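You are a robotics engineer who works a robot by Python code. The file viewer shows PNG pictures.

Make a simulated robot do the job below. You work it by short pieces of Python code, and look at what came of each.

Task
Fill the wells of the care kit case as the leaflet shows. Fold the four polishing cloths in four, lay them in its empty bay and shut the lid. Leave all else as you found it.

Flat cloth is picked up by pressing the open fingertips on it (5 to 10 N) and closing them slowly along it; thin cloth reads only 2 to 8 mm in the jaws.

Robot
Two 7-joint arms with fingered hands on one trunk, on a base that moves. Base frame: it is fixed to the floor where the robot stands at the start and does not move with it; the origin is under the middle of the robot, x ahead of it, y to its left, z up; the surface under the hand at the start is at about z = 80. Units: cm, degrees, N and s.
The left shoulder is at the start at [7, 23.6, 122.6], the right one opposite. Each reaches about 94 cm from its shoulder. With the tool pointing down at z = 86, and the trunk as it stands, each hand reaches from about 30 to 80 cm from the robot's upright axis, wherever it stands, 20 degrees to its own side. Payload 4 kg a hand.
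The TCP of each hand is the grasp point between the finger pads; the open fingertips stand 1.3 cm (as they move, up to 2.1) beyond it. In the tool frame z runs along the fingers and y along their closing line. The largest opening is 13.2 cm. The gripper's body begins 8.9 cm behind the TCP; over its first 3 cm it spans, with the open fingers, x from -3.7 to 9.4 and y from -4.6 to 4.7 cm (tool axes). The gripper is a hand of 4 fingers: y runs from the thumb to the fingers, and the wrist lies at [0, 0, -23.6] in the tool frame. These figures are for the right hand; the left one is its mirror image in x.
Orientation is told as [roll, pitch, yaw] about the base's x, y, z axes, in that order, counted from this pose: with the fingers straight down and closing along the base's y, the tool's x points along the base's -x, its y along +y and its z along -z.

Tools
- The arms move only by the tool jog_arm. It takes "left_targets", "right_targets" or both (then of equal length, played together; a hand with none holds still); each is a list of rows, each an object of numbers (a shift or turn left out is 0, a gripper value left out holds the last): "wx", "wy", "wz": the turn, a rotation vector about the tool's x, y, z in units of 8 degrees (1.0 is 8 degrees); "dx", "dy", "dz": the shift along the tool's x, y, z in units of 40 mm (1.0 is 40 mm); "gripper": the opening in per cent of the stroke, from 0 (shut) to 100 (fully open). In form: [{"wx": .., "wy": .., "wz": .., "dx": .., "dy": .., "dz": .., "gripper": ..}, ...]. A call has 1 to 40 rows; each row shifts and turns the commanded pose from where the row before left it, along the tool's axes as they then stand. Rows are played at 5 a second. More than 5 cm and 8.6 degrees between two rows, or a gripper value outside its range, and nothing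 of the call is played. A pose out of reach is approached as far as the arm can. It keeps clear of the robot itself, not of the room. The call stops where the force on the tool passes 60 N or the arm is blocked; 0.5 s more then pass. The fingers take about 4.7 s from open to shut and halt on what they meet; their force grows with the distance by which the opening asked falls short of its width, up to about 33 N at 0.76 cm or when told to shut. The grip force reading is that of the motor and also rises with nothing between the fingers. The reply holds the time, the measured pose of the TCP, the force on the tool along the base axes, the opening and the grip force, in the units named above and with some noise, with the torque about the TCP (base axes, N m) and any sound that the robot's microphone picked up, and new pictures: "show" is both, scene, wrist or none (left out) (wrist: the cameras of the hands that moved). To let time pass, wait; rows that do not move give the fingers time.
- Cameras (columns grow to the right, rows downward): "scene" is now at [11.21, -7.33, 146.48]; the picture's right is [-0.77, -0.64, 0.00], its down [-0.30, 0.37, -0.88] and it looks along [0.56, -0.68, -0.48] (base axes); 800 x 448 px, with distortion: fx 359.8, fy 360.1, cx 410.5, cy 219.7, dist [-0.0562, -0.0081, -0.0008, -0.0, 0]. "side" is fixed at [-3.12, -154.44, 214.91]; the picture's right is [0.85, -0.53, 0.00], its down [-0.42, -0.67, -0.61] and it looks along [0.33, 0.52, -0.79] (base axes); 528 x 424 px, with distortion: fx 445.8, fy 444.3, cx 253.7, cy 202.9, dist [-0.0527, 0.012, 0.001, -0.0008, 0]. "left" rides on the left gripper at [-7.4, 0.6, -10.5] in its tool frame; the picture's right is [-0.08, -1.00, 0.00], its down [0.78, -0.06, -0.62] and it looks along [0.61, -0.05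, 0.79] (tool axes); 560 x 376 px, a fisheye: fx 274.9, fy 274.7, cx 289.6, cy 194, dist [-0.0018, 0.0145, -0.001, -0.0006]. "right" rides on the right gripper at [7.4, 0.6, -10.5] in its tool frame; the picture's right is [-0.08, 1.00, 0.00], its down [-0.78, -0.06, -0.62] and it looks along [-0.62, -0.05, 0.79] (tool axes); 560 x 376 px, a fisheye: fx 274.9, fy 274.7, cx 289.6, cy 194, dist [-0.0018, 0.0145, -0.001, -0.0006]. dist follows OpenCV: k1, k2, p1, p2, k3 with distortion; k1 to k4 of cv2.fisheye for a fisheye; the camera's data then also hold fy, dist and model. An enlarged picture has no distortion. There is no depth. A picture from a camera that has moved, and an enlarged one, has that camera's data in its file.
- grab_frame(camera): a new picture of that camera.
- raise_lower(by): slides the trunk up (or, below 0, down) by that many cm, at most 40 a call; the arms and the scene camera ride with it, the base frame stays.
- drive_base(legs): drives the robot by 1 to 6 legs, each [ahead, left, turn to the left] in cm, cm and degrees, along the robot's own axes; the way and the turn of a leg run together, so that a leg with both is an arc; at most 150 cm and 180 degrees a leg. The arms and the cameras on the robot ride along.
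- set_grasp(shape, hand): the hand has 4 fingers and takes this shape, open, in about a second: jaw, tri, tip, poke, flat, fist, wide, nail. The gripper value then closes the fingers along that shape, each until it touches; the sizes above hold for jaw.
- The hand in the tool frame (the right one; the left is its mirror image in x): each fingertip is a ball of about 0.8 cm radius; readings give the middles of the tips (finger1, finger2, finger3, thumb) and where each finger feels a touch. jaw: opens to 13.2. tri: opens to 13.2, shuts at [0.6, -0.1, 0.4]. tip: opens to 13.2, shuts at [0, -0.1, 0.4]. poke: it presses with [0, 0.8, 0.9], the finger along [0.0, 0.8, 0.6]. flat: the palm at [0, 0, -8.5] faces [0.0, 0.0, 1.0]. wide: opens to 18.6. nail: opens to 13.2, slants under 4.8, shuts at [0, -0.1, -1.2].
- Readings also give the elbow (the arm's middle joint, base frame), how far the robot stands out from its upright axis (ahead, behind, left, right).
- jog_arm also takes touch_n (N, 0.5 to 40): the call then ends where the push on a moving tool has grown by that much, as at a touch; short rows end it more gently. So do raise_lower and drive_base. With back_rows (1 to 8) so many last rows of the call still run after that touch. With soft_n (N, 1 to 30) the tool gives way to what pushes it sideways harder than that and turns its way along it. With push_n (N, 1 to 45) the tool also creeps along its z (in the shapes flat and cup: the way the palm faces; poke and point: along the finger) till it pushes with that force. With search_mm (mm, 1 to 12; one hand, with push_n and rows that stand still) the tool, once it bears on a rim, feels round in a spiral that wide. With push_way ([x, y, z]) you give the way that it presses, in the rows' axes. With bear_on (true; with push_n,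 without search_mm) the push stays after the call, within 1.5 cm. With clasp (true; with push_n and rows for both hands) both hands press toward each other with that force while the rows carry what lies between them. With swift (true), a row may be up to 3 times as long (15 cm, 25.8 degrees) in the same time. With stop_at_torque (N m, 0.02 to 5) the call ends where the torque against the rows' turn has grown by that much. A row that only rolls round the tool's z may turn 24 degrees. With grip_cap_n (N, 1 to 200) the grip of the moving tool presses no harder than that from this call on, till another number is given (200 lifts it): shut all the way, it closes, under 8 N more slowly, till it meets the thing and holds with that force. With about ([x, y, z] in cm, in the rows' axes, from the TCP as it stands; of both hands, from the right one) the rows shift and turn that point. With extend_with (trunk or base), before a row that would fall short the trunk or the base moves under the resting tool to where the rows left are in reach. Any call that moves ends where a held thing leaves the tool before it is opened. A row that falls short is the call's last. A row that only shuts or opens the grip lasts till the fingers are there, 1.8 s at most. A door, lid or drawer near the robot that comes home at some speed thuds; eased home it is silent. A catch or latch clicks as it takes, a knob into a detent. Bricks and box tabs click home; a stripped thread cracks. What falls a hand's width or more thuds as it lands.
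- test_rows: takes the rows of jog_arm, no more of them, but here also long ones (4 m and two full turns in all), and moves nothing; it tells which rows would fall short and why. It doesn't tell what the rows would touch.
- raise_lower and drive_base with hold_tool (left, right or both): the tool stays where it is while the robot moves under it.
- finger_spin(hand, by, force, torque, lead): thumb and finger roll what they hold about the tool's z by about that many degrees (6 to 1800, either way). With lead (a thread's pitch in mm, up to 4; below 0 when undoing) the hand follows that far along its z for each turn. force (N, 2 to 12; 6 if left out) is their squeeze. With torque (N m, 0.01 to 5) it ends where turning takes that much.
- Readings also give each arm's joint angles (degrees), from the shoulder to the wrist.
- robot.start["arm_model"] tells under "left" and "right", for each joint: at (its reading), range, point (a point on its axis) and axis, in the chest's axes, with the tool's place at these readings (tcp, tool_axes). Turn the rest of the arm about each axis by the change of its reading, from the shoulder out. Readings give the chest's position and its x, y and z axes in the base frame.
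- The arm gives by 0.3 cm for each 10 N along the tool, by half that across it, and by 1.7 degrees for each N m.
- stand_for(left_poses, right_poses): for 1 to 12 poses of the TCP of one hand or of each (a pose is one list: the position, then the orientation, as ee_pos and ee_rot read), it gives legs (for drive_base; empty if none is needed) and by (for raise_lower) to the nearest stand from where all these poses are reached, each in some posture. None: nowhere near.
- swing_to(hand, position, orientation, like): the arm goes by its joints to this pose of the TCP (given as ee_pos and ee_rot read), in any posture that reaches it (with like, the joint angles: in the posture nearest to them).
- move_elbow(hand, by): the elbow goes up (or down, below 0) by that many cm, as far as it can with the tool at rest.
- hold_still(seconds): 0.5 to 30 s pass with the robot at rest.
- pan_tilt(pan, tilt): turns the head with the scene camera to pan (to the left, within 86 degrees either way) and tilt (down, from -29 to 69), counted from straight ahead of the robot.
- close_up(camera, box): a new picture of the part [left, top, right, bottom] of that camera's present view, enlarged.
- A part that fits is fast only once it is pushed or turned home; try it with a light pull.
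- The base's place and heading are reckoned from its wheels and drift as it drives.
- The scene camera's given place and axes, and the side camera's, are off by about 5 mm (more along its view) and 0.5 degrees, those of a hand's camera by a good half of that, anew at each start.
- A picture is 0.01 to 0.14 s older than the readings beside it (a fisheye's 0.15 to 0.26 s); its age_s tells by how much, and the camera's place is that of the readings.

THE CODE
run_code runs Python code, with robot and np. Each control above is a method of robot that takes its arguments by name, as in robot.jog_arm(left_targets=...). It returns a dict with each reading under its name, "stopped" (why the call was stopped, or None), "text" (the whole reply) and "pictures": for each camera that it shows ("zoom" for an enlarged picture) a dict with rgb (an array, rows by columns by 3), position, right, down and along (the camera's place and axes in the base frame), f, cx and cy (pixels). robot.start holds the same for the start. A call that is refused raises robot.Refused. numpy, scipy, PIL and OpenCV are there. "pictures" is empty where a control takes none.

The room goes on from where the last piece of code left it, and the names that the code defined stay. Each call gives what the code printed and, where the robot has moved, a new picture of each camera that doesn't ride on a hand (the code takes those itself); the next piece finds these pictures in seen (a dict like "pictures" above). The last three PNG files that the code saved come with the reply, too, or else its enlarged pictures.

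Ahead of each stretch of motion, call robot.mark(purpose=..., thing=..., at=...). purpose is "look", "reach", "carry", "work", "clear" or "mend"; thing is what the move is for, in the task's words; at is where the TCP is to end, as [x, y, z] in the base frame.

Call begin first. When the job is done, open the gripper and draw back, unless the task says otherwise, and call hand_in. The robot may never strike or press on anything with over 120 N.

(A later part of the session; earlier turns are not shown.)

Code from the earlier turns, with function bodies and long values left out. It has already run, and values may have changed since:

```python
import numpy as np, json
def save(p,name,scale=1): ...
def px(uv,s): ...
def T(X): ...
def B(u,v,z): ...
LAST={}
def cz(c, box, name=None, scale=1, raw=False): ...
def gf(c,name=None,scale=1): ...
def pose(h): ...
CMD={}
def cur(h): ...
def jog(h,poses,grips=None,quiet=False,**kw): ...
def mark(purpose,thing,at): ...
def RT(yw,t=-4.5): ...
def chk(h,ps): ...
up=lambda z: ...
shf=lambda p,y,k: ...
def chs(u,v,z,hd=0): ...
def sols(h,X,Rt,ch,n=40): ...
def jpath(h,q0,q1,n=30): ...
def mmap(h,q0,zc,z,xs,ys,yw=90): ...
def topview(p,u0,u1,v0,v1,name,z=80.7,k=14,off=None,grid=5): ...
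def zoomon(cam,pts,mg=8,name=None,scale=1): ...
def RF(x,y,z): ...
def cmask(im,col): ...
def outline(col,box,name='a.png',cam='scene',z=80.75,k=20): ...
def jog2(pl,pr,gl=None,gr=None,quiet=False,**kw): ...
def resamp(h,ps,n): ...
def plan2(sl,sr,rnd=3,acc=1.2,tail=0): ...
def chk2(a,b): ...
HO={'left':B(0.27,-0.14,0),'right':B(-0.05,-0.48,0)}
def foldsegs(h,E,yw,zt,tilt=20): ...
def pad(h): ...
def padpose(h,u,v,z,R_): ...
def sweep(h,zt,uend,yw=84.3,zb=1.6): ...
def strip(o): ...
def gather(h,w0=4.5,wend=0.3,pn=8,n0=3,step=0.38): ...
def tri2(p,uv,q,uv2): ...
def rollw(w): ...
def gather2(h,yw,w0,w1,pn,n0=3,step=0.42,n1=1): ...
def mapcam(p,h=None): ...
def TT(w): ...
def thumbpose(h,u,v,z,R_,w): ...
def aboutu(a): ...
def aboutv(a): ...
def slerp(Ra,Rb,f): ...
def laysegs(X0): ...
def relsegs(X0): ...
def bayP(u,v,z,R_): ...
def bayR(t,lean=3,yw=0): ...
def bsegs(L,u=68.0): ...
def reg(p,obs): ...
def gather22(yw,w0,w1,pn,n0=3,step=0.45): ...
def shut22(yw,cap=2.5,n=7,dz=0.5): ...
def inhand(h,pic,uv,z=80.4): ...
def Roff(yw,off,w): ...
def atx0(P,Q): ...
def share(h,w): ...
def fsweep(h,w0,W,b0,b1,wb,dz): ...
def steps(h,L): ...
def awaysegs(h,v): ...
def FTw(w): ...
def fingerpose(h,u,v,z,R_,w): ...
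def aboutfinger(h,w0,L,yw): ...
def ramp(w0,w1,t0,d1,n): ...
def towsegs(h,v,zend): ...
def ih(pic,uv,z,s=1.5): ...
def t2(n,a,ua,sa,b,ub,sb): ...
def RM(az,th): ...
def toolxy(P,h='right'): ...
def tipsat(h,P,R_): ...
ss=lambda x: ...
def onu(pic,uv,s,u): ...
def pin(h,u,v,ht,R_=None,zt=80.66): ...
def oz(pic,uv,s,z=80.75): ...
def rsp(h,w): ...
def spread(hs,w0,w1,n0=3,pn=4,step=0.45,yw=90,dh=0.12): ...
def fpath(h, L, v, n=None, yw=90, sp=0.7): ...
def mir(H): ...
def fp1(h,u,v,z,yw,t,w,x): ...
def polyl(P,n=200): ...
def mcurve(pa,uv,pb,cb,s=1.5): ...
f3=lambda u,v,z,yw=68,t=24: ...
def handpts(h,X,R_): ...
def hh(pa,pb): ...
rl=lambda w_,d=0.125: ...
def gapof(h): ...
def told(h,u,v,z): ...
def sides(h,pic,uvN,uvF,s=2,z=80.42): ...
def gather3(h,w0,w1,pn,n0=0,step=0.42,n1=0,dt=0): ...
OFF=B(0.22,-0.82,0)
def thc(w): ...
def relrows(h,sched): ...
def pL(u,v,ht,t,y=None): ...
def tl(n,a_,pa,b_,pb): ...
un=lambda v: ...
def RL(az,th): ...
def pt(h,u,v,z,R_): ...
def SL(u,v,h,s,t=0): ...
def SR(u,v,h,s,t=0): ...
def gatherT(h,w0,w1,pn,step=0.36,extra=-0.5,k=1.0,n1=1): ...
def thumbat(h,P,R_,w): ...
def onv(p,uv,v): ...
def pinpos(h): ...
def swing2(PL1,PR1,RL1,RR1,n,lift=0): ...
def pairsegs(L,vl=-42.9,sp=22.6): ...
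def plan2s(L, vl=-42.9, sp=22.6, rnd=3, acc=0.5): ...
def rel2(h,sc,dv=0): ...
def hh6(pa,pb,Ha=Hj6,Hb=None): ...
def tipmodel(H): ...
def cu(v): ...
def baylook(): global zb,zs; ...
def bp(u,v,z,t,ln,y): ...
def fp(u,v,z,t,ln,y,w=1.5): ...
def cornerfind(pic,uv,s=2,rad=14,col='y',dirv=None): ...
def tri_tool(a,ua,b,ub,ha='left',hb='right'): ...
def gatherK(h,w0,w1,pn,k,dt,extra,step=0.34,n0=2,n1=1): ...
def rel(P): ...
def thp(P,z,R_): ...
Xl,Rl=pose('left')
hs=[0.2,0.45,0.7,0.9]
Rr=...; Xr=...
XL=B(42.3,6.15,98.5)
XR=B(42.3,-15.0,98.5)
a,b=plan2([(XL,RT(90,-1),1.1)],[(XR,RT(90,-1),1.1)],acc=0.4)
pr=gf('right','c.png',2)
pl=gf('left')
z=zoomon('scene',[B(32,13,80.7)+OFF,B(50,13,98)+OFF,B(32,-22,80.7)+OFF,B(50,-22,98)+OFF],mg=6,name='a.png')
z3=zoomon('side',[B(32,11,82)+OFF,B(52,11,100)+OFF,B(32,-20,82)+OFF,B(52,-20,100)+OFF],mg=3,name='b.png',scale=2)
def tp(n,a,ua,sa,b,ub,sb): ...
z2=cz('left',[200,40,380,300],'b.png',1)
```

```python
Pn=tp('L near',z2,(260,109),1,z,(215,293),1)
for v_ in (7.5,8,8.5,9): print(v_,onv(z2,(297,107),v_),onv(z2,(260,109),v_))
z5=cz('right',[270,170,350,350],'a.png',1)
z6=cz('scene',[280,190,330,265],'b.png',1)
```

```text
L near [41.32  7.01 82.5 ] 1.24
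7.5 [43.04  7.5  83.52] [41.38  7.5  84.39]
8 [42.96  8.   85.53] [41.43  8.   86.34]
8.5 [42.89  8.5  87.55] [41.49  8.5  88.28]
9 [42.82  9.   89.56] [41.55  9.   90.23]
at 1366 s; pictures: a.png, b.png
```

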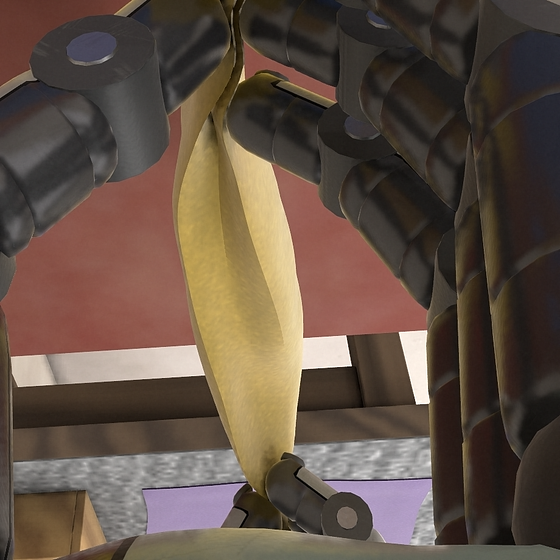

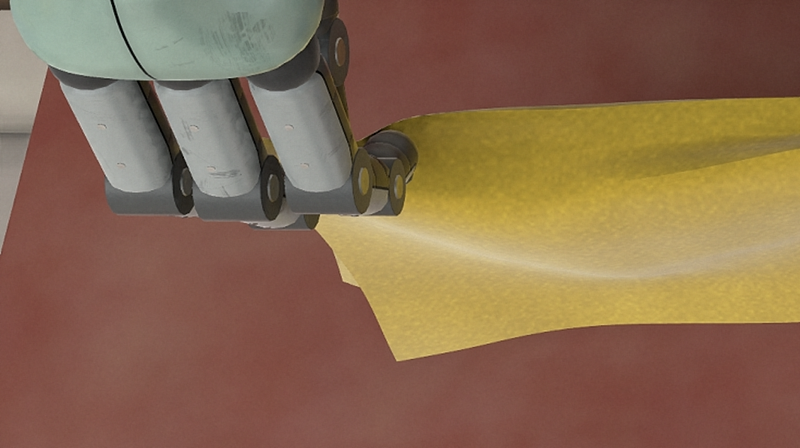

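```python
q=dict(z2);q['position']=np.array(z2['position'])-HO['left']+up(.35)
tp('L near',q,(260,109),1,z6,(397,361),1);tp('L far',q,(297,107),1,z6,(342,281),1)
for nm,uv in(('near',(397,361)),('far',(342,281))):
    print(nm,[oz(z6,uv,1,zz) for zz in (83,85,87)])
print(T(pose('left')[0]),T(pose('right')[0]))
```

```text
L near [41.09  7.5  84.2 ] 0.09
L far [42.63  8.58 87.64] 0.21
near [array([41.52,  7.94, 83.  ]), array([40.67,  7.29, 85.  ]), array([39.82,  6.65, 87.  ])]
far [array([44.63, 10.33, 83.  ]), array([43.69,  9.62, 85.  ]), array([42.75,  8.91, 87.  ])]
[42.2   6.1  98.54] [ 42.28 -15.02  98.51]
at 1366 s; pictures: none, as the robot has not moved
```

```python
vL,vR=6.1,-14.95
def two(L,rnd=1.0,acc=0.4):
    sl=[(B(ul,vL,zl),RT(90,t),s) for (ul,zl),(ur,zr),t,s in L];sr=[(B(ur,vR,zr),RT(90,t),s) for (ul,zl),(ur,zr),t,s in L]
    return plan2(sl,sr,rnd=rnd,acc=acc)
L=[((47.5,97.3),(47.5,97.3),0,1.0),((43.2,92.7),(43.6,93.2),0,1.0),((46.2,92.2),(46.9,92.9),0,0.7)]
a,b=two(L);print(len(a),chk('left',a),chk('right',b))
mark('work','yellow polishing cloth',B(36.6,vL,82))
r=jog2(a,b,[None]*len(a),[None]*len(a));print(gapof('left'),gapof('right'))
def ylook():
    global z,z3,pl,pr
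    pl=gf('left','c.png',2);pr=gf('right')
    z=zoomon('scene',[B(32,13,80.7)+OFF,B(52,13,93)+OFF,B(32,-22,80.7)+OFF,B(52,-22,93)+OFF],mg=6,name='a.png')
    z3=zoomon('side',[B(30,11,81)+OFF,B(54,11,90)+OFF,B(30,-22,81)+OFF,B(54,-22,90)+OFF],mg=3,name='b.png',scale=2)
ylook()
```

```text
18 True True
t=1372.8 stopped=None
 left T=[46.17  6.08 92.27] rot=[-0.3   0.   89.83] F=[-1.23  0.24  0.5 ] w=0.1 gf=5.0 q=[  97   40 -119  112  -66   -4  -20]
 right T=[ 46.93 -14.97  92.94] rot=[ 0.3   0.   90.33] F=[ 0.   0.  -0.4] w=0.26 gf=5.1 q=[  97    8 -116   97  -64    4   -2]
 left joints allow a turn about the tool's z of: [160.0, -190.0]
 right joints allow a turn about the tool's z of: [180.0, -180.0]
0.17 0.23
at 1374 s; pictures: scene, side, c.png, a.png, b.png
```

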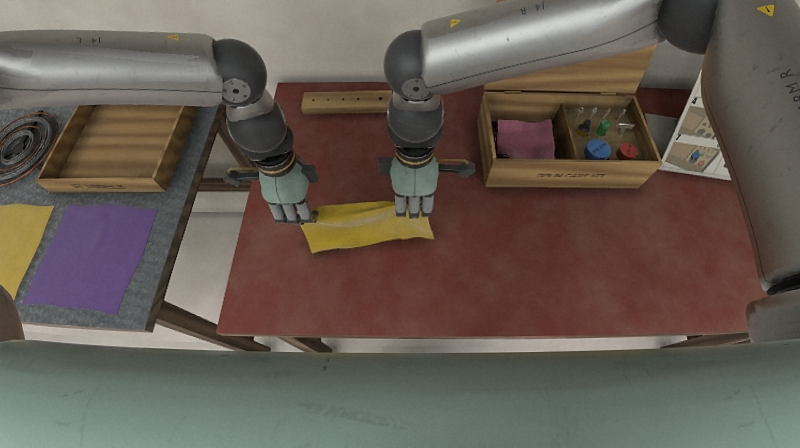

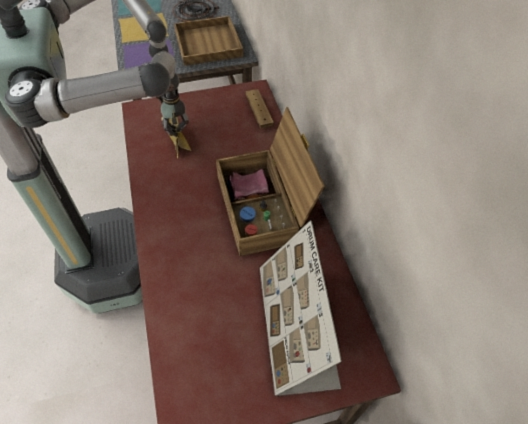

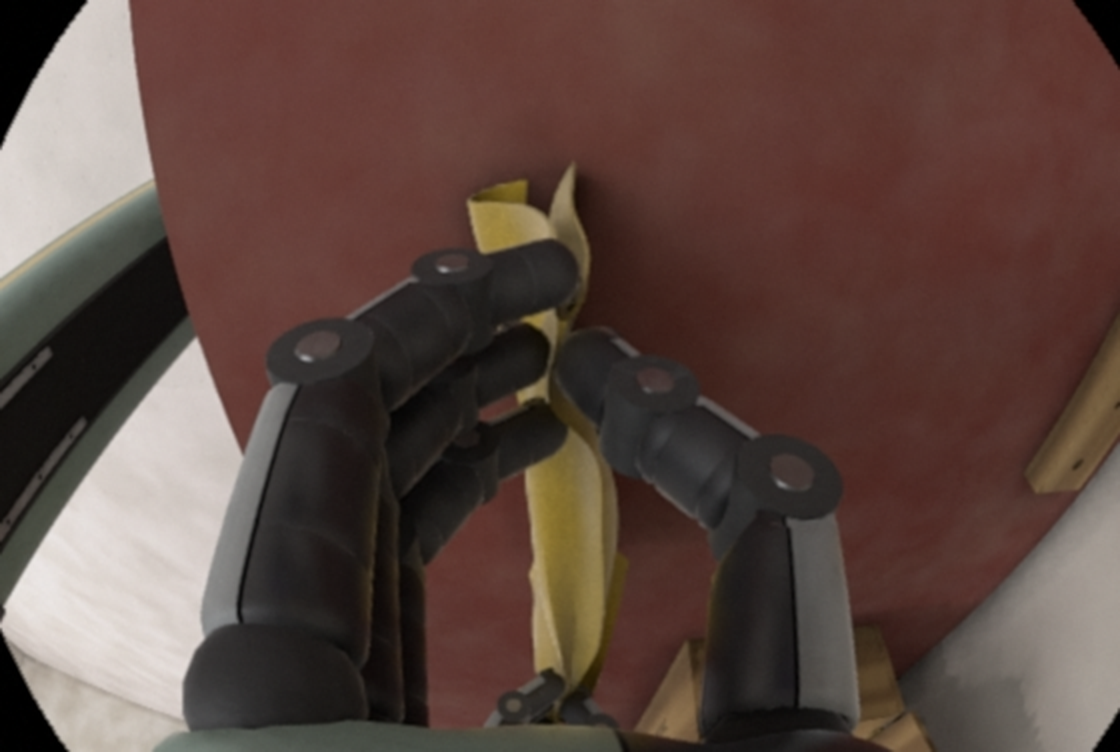

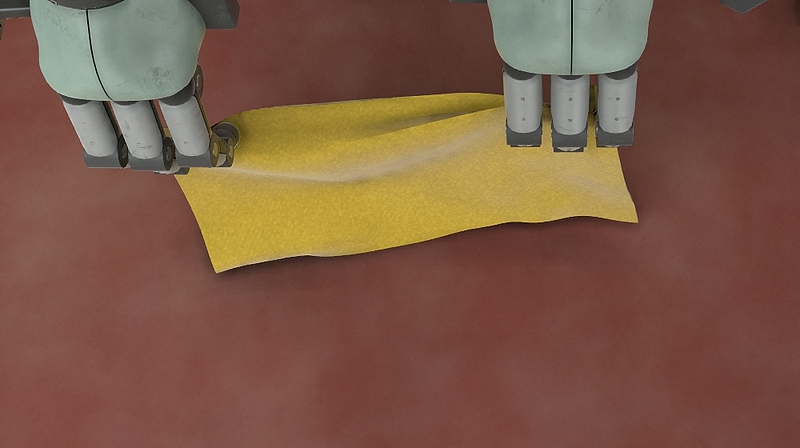

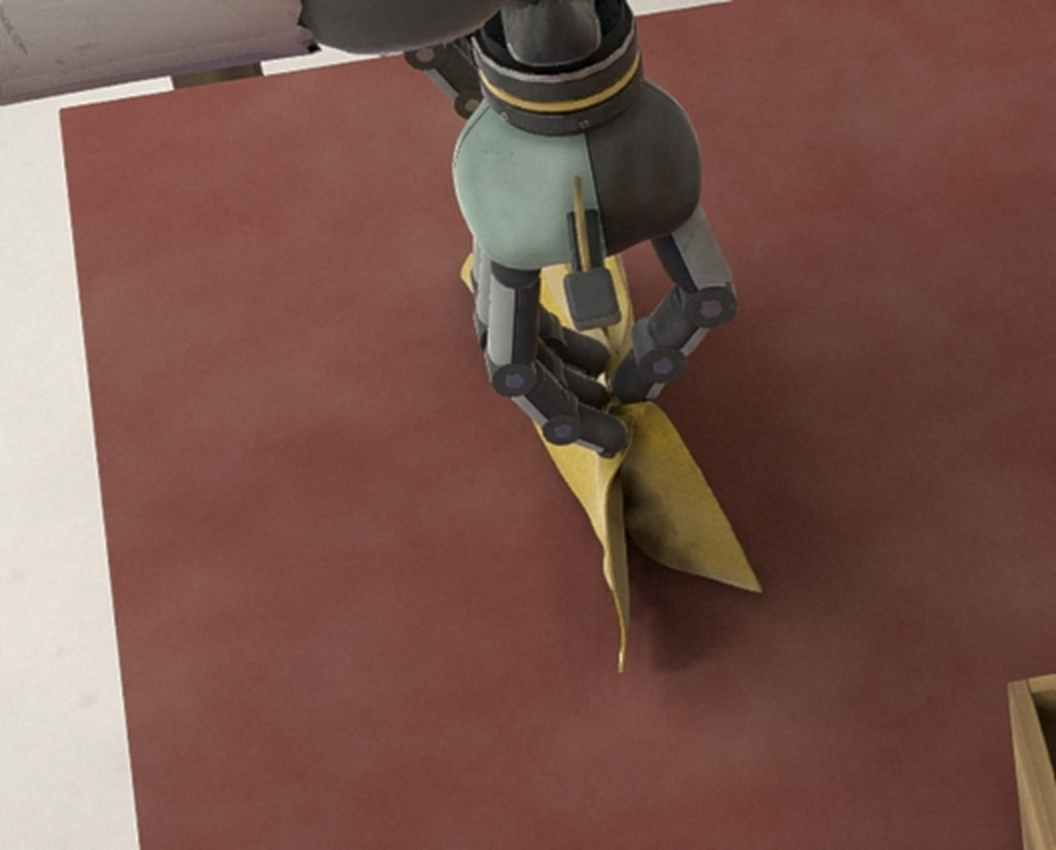

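```python
z2=cz('left',[220,60,320,160],'a.png',1)
Xl,Rl=pose('left')
print('near tip',oz(pl,(527,181),2,80.42),'belly',oz(pl,(470,202),2,81.2),'far tip',oz(pl,(574,162),2,81.05))
print('R near',oz(z3,(621,672),2,81.9),'R far',oz(z3,(761,591),2,83.1),'scene R near',oz(z,(638,222),1,81.9), 'scene belly', oz(z,(216,272),1,81.3))
```

```text
near tip [44.31  7.   80.42] belly [42.05  6.23 81.2 ] far tip [46.18  8.11 81.05]
R near [ 44.6  -18.98  81.9 ] R far [ 50.87 -17.01  83.1 ] scene R near [ 44.73 -19.35  81.9 ] scene belly [41.67  6.76 81.3 ]
at 1376 s; pictures: a.png
```

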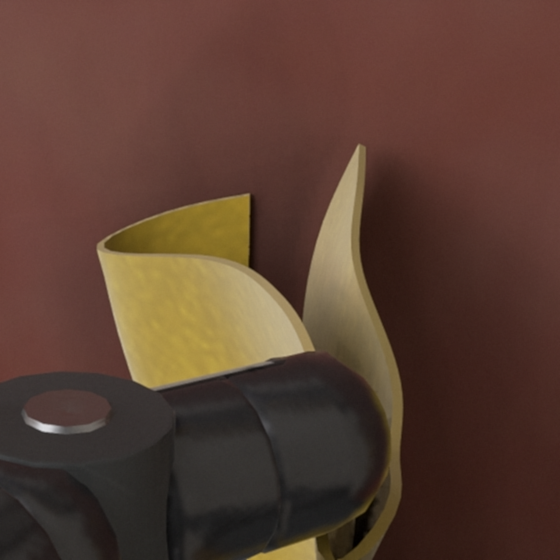

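```python
vL,vR=5.35,-15.7
L=[((44.7,91.7),(44.3,91.9),0,0.7),((41.4,88.4),(40.5,88.7),4,0.9)]
a,b=two(L);print(len(a),chk('left',a),chk('right',b))
r=jog2(a,b,[None]*len(a),[None]*len(a));print(gapof('left'),gapof('right'))
ylook()
```

```text
12 True True
t=1378.8 stopped=None
 left T=[41.39  5.38 88.42] rot=[-4.3  -0.1  89.93] F=[-0.85  0.04  0.5 ] w=0.1 gf=4.6 q=[  92   41 -122  120  -61  -18  -15]
 right T=[ 40.49 -15.78  88.78] rot=[-3.9   0.2  90.33] F=[ 0.35  0.22 -0.2 ] w=0.26 gf=5.3 q=[  92    8 -119  109  -63  -11    8]
 left joints allow a turn about the tool's z of: [160.0, -190.0]
 right joints allow a turn about the tool's z of: [170.0, -190.0]
0.17 0.23
at 1379 s; pictures: scene, side, c.png, a.png, b.png
```

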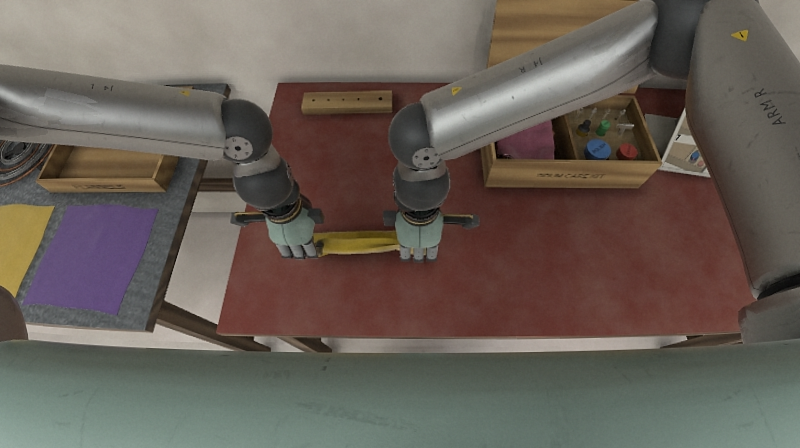

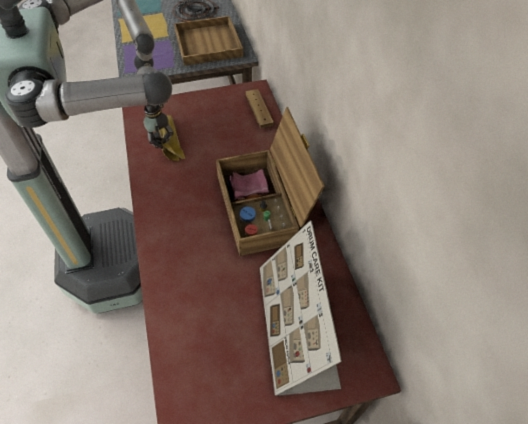

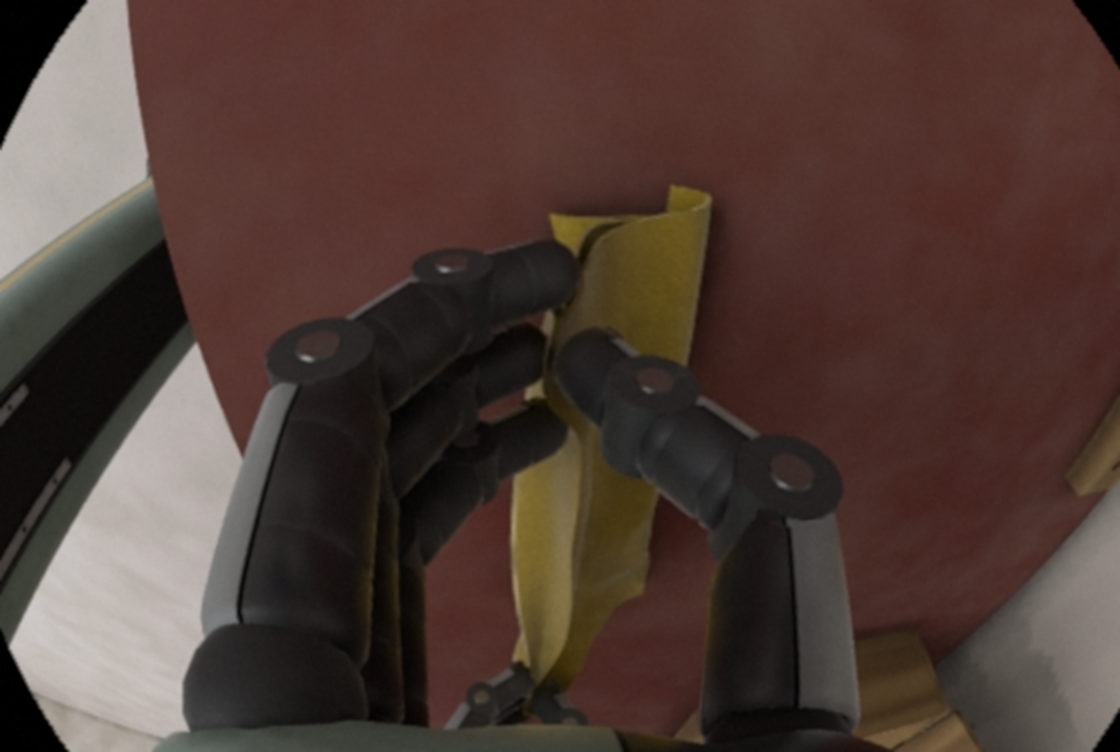

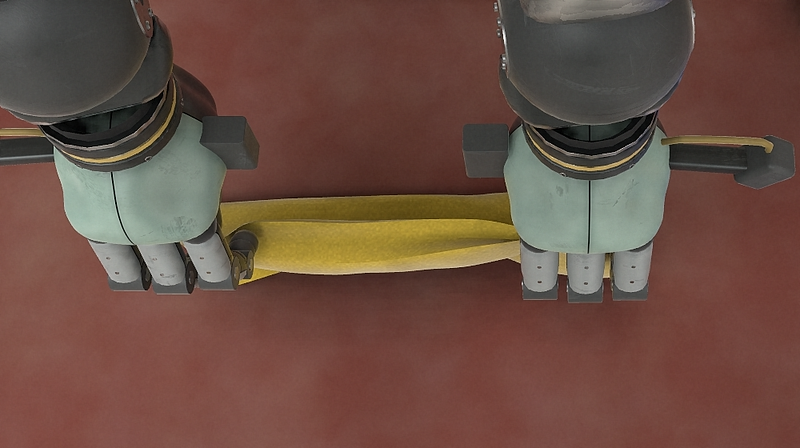

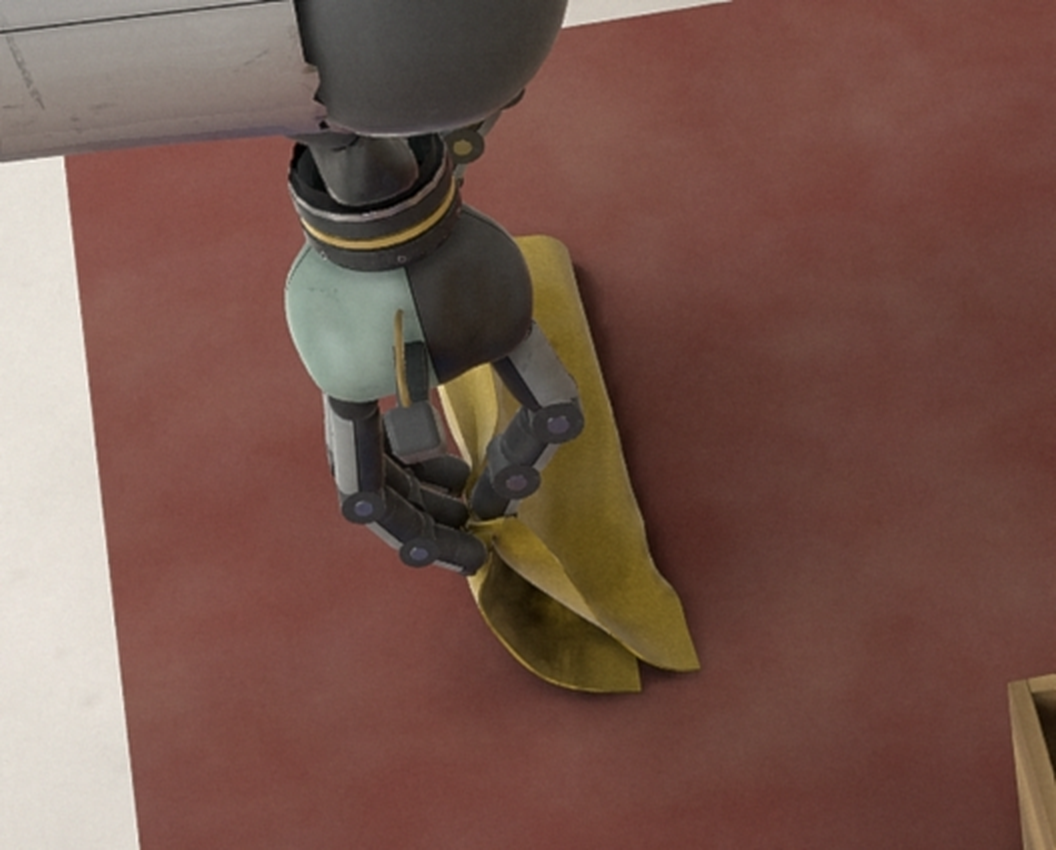

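```python
z2=cz('left',[260,70,380,170],'a.png',1)
print('far tip',oz(pl,(670,186),2,80.42),'belly',oz(pl,(712,200),2,81.6),'near belly',oz(pl,(551,213),2,81.2))
print('R near',oz(z3,(640,690),2,80.7),'R far',oz(z3,(699,669),2,80.8))
z6=cz('right',[200,40,360,300],'b.png',1)
```

```text
far tip [45.28  7.64 80.42] belly [46.49  7.65 81.6 ] near belly [41.16  6.63 81.2 ]
R near [ 45.22 -19.02  80.7 ] R far [ 47.77 -18.54  80.8 ]
at 1379 s; pictures: a.png, b.png
```

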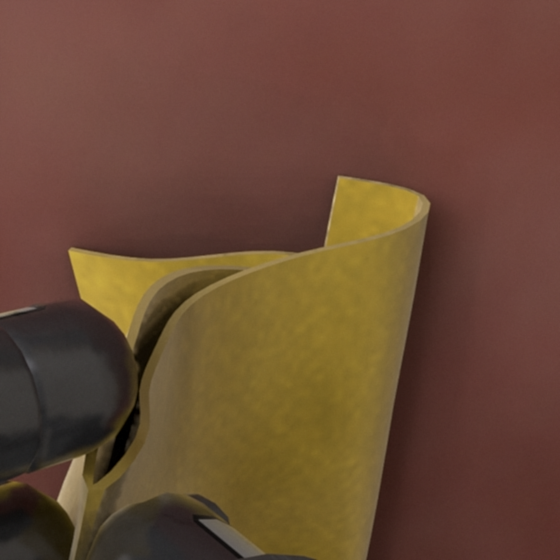

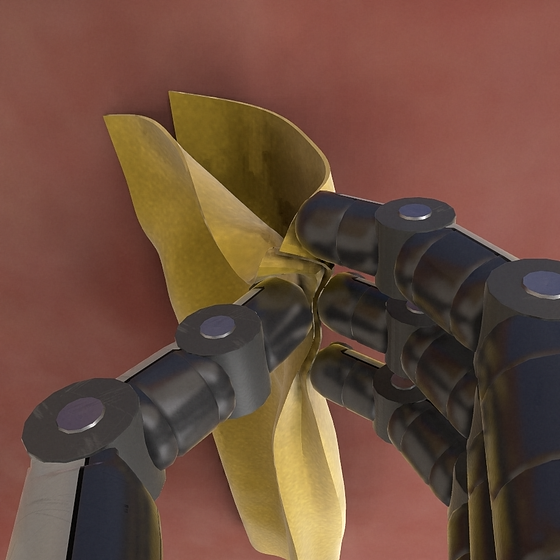

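```python
L=[((36.9,88.7),(37.3,88.7),7,0.8)]
a,b=two(L);print(len(a),chk('left',a),chk('right',b))
r=jog2(a,b,[None]*len(a),[None]*len(a));print(gapof('left'),gapof('right'))
ylook()
```

```text
7 True True
t=1381.2 stopped=None
 left T=[36.9   5.39 88.75] rot=[-7.1  -0.2  89.93] F=[-0.38 -0.12  0.4 ] w=0.1 gf=4.6 q=[  91   43 -123  130  -63  -27   -8]
 right T=[ 37.33 -15.78  88.7 ] rot=[-6.9   0.3  90.23] F=[ 0.29  0.09 -0.4 ] w=0.26 gf=4.6 q=[  92    6 -119  115  -65  -17   16]
 left joints allow a turn about the tool's z of: [170.0, -180.0]
 right joints allow a turn about the tool's z of: [160.0, -200.0]
0.17 0.23
at 1381 s; pictures: scene, side, c.png, a.png, b.png
```

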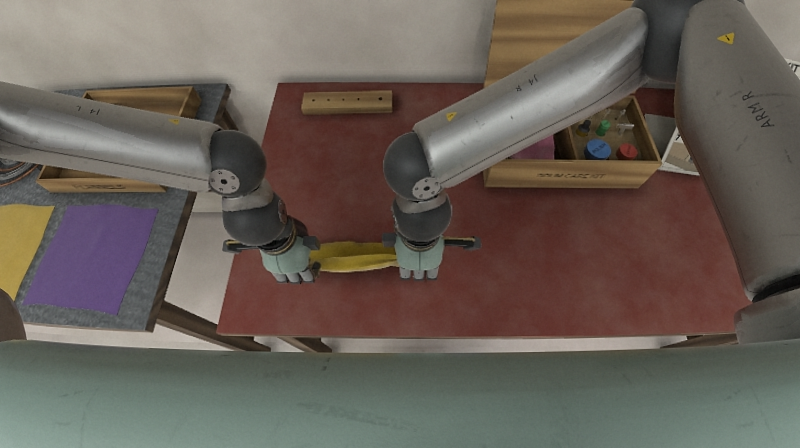

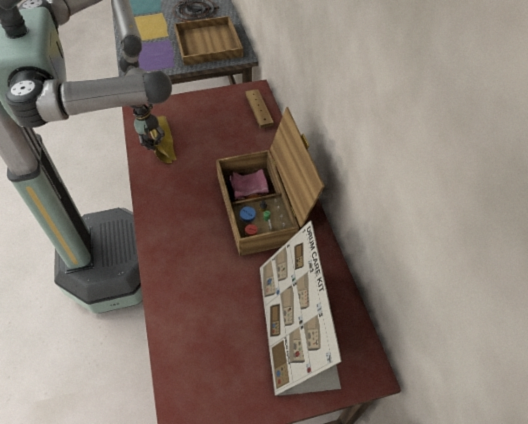

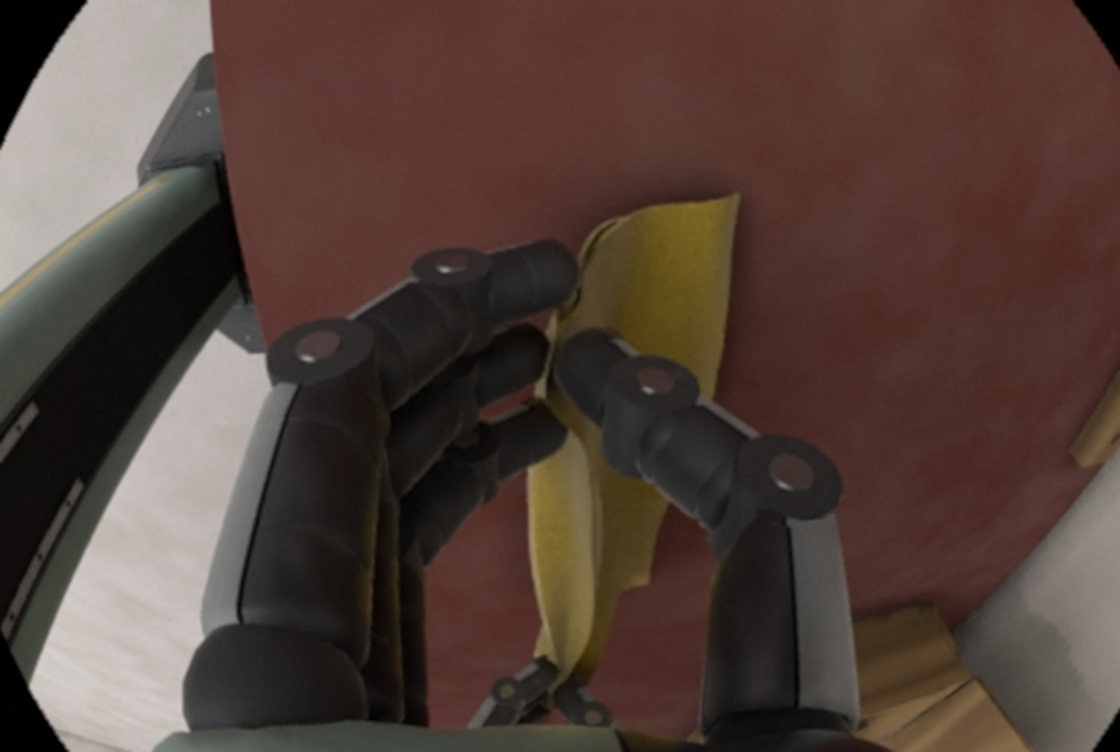

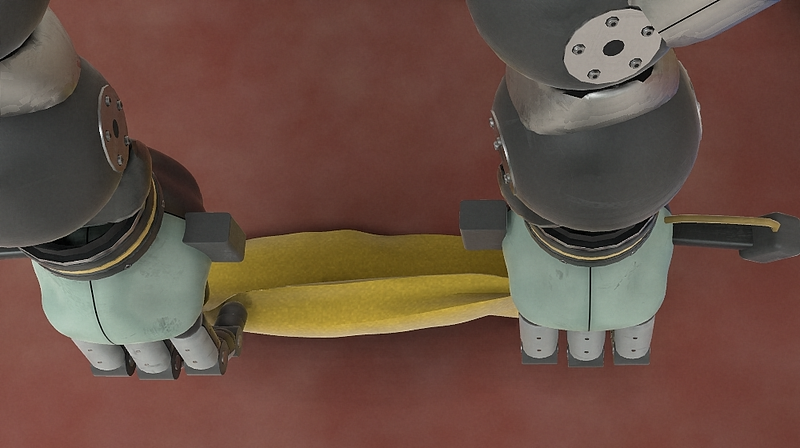

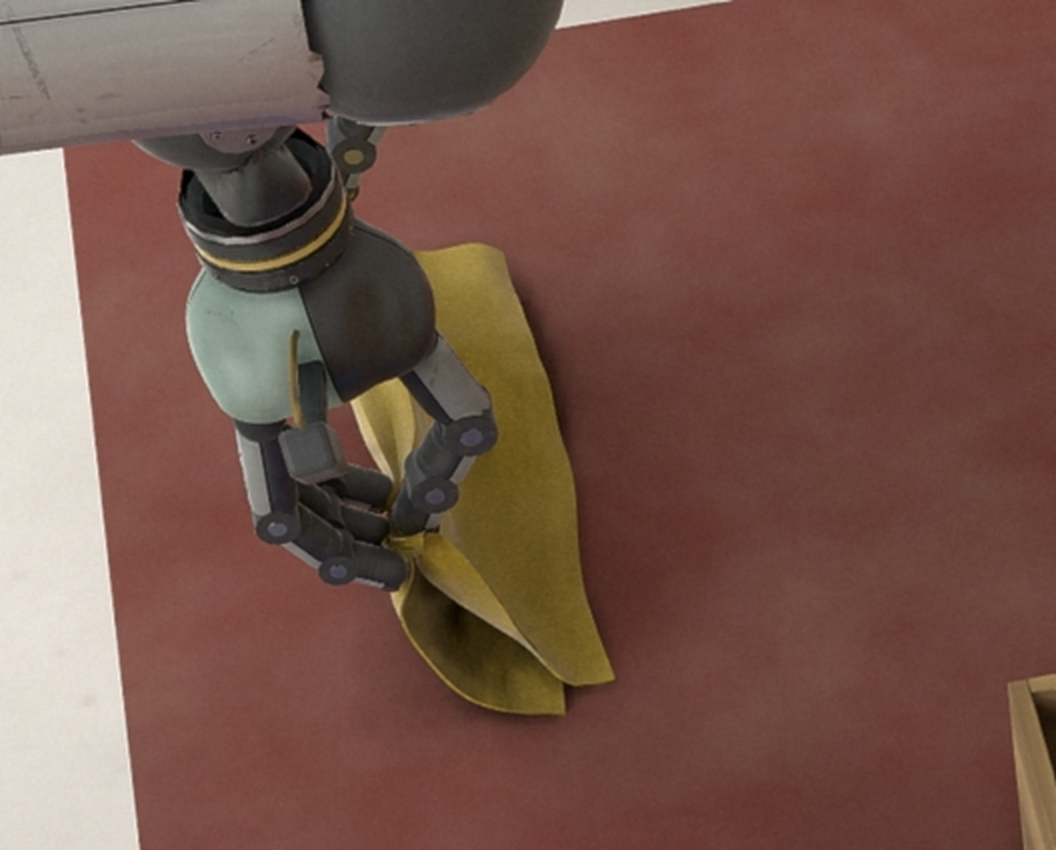

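```python
z2=cz('left',[280,70,390,160],'a.png',1)
print('far tip',oz(pl,(738,193),2,80.42),oz(pl,(738,193),2,81.4))
print('R near',oz(z3,(565,714),2,80.7),'R far',oz(z3,(615,680),2,80.8))
z6=zoomon('side',[B(38,10,81)+OFF,B(48,10,84)+OFF,B(38,0,81)+OFF,B(48,0,84)+OFF],mg=2,name='b.png',scale=2)
z7=cz('right',[150,200,330,330],'c.png',1)
```

```text
far tip [44.11  7.5  80.42] [43.64  7.79 81.4 ]
R near [ 42.04 -19.6   80.7 ] R far [ 44.3 -18.3  80.8]
at 1381 s; pictures: a.png, b.png, c.png
```

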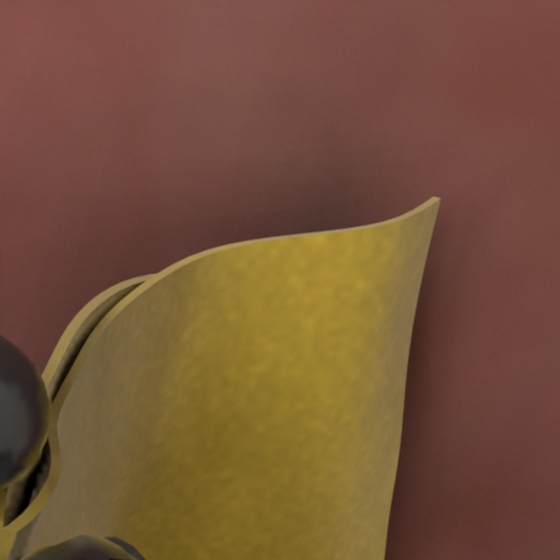

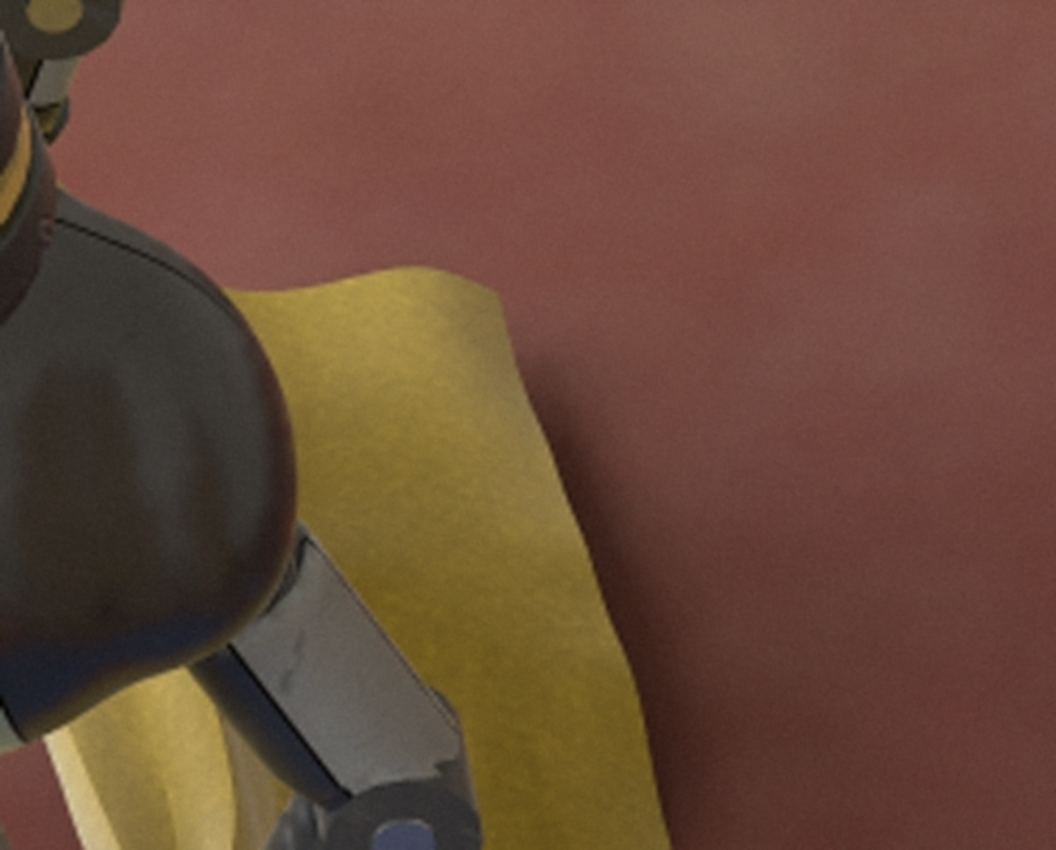

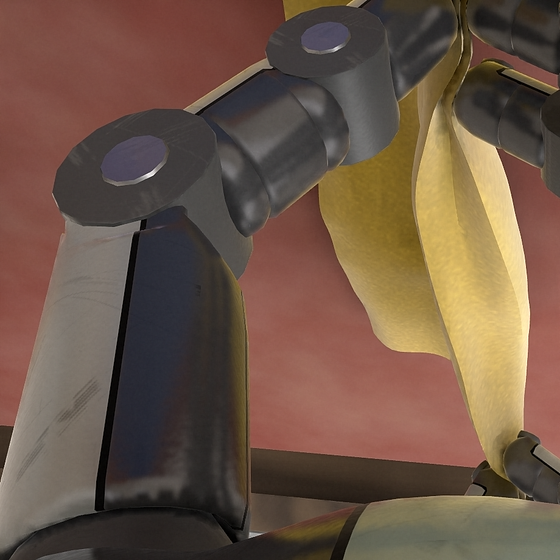

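```python
L=[((35.0,86.5),(34.4,86.5),11,0.9),((33.8,84.0),(32.9,84.0),15,0.8),((33.3,82.15),(32.1,82.15),18,0.6)]
a,b=two(L,rnd=2);ok=chk('left',a) and chk('right',b);print(len(a),ok)
if ok: r=jog2(a,b,[None]*len(a),[None]*len(a));print(gapof('left'),gapof('right'))
pl=gf('left','c.png',2);pr=gf('right','a.png',2)
z3=zoomon('side',[B(26,11,81)+OFF,B(50,11,86)+OFF,B(26,-22,81)+OFF,B(50,-22,86)+OFF],mg=3,name='b.png',scale=2)
```

```text
13 True
t=1384.1 stopped=None
 left T=[33.3   5.36 82.21] rot=[-18.    -0.2   89.93] F=[-0.79  0.17  1.5 ] w=0.1 gf=4.7 q=[  72   46 -124  130  -52  -56  -18]
 right T=[ 32.11 -15.84  82.23] rot=[-17.8    0.3   90.23] F=[ 0.32 -0.    0.  ] w=0.26 gf=4.8 q=[  82   -5 -130  117  -68  -39   33]
 left joints allow a turn about the tool's z of: [160.0, -200.0]
 right joints allow a turn about the tool's z of: [140.0, -210.0]
0.17 0.23
at 1385 s; pictures: scene, side, c.png, a.png, b.png
```

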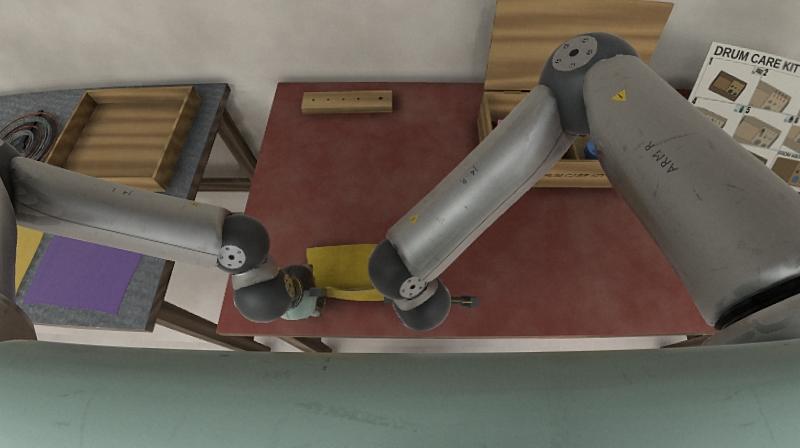

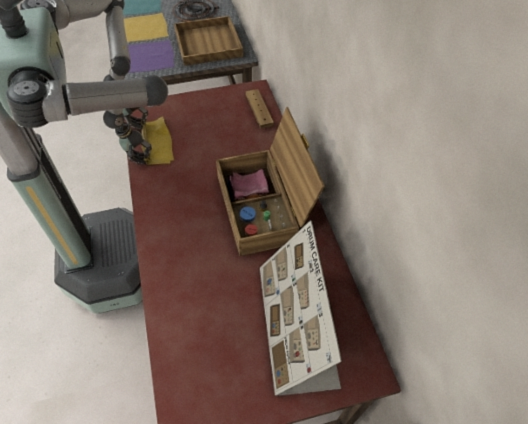

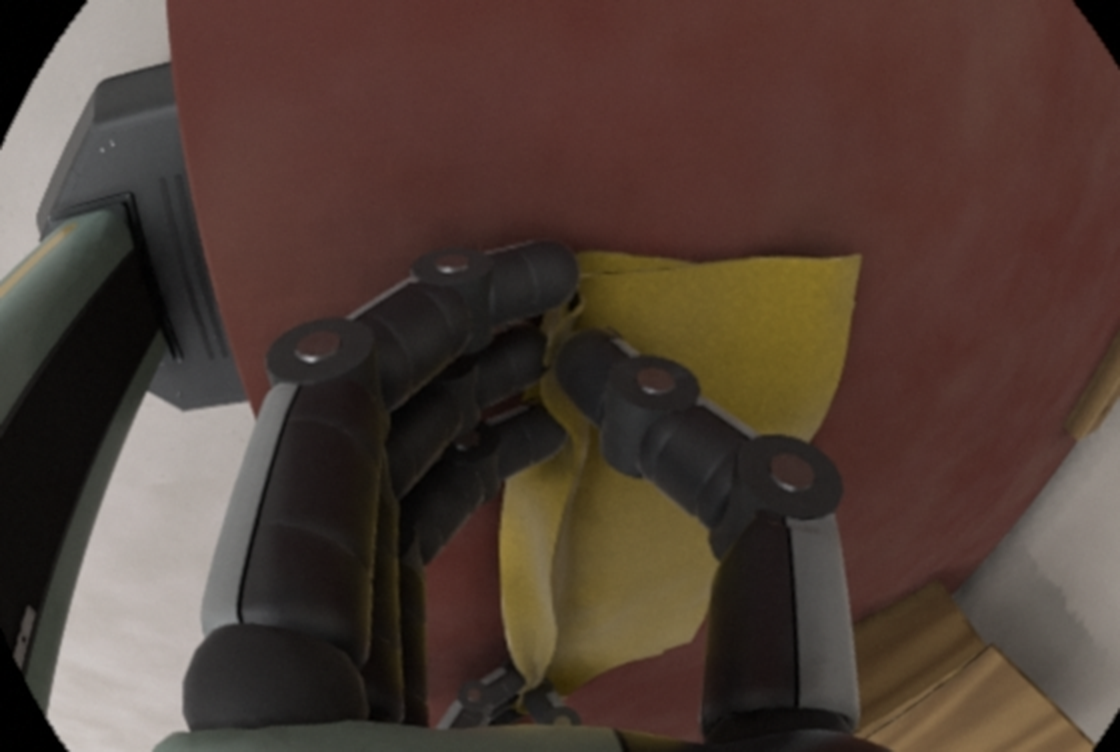

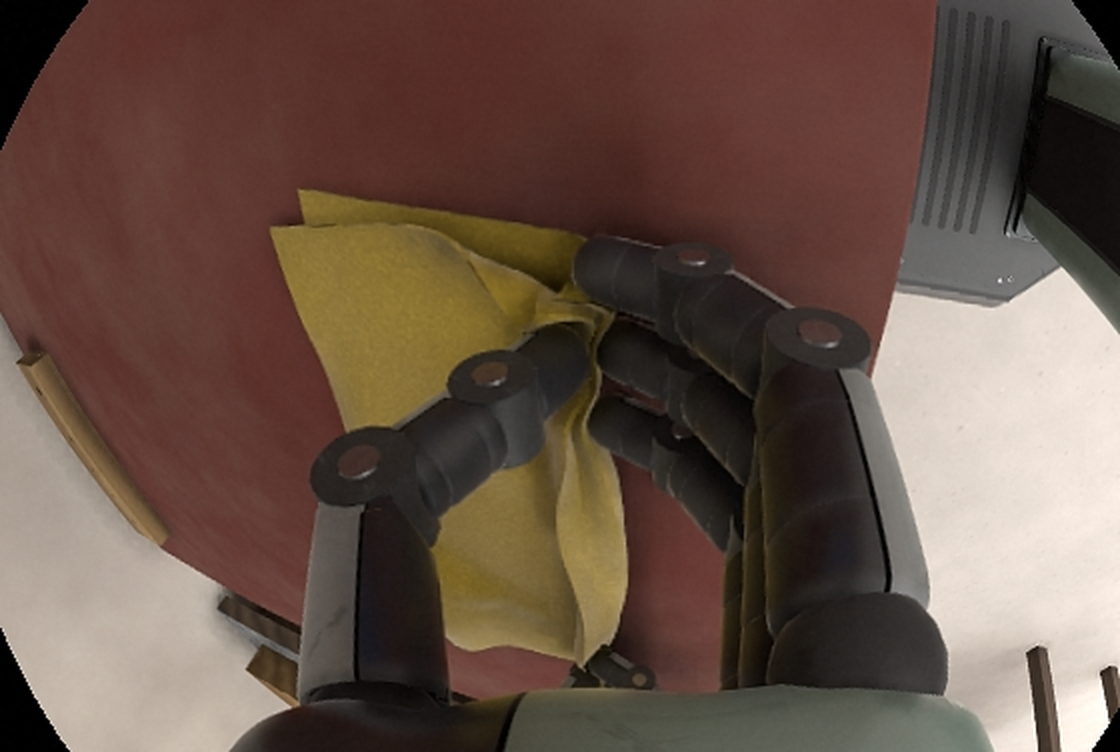

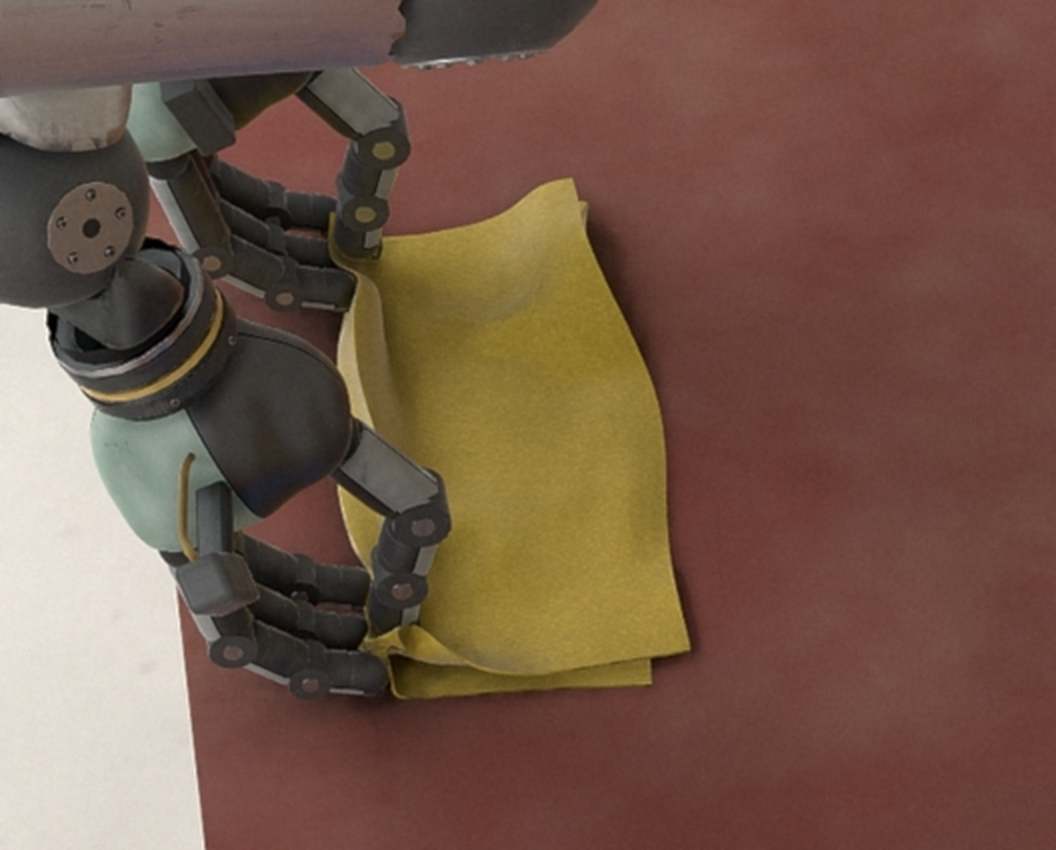

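```python
z2=cz('left',[270,90,450,230],'a.png',1)
z6=zoomon('side',[B(34,10,81)+OFF,B(47,10,84)+OFF,B(34,0,81)+OFF,B(47,0,84)+OFF],mg=2,name='b.png',scale=2)
z7=zoomon('scene',[B(31,11,81)+OFF,B(47,11,84)+OFF,B(31,-4,81)+OFF,B(47,-4,84)+OFF],mg=2,name='c.png')
print(oz(pl,(861,255),2,80.42),oz(pl,(861,255),2,82),oz(z3,(573,179),2,82),oz(z3,(588,203),2,80.7))
```

```text
[43.77  7.29 80.42] [41.86  8.07 82.  ] [42.21  7.98 82.  ] [42.61  7.89 80.7 ]
at 1385 s; pictures: a.png, b.png, c.png
```

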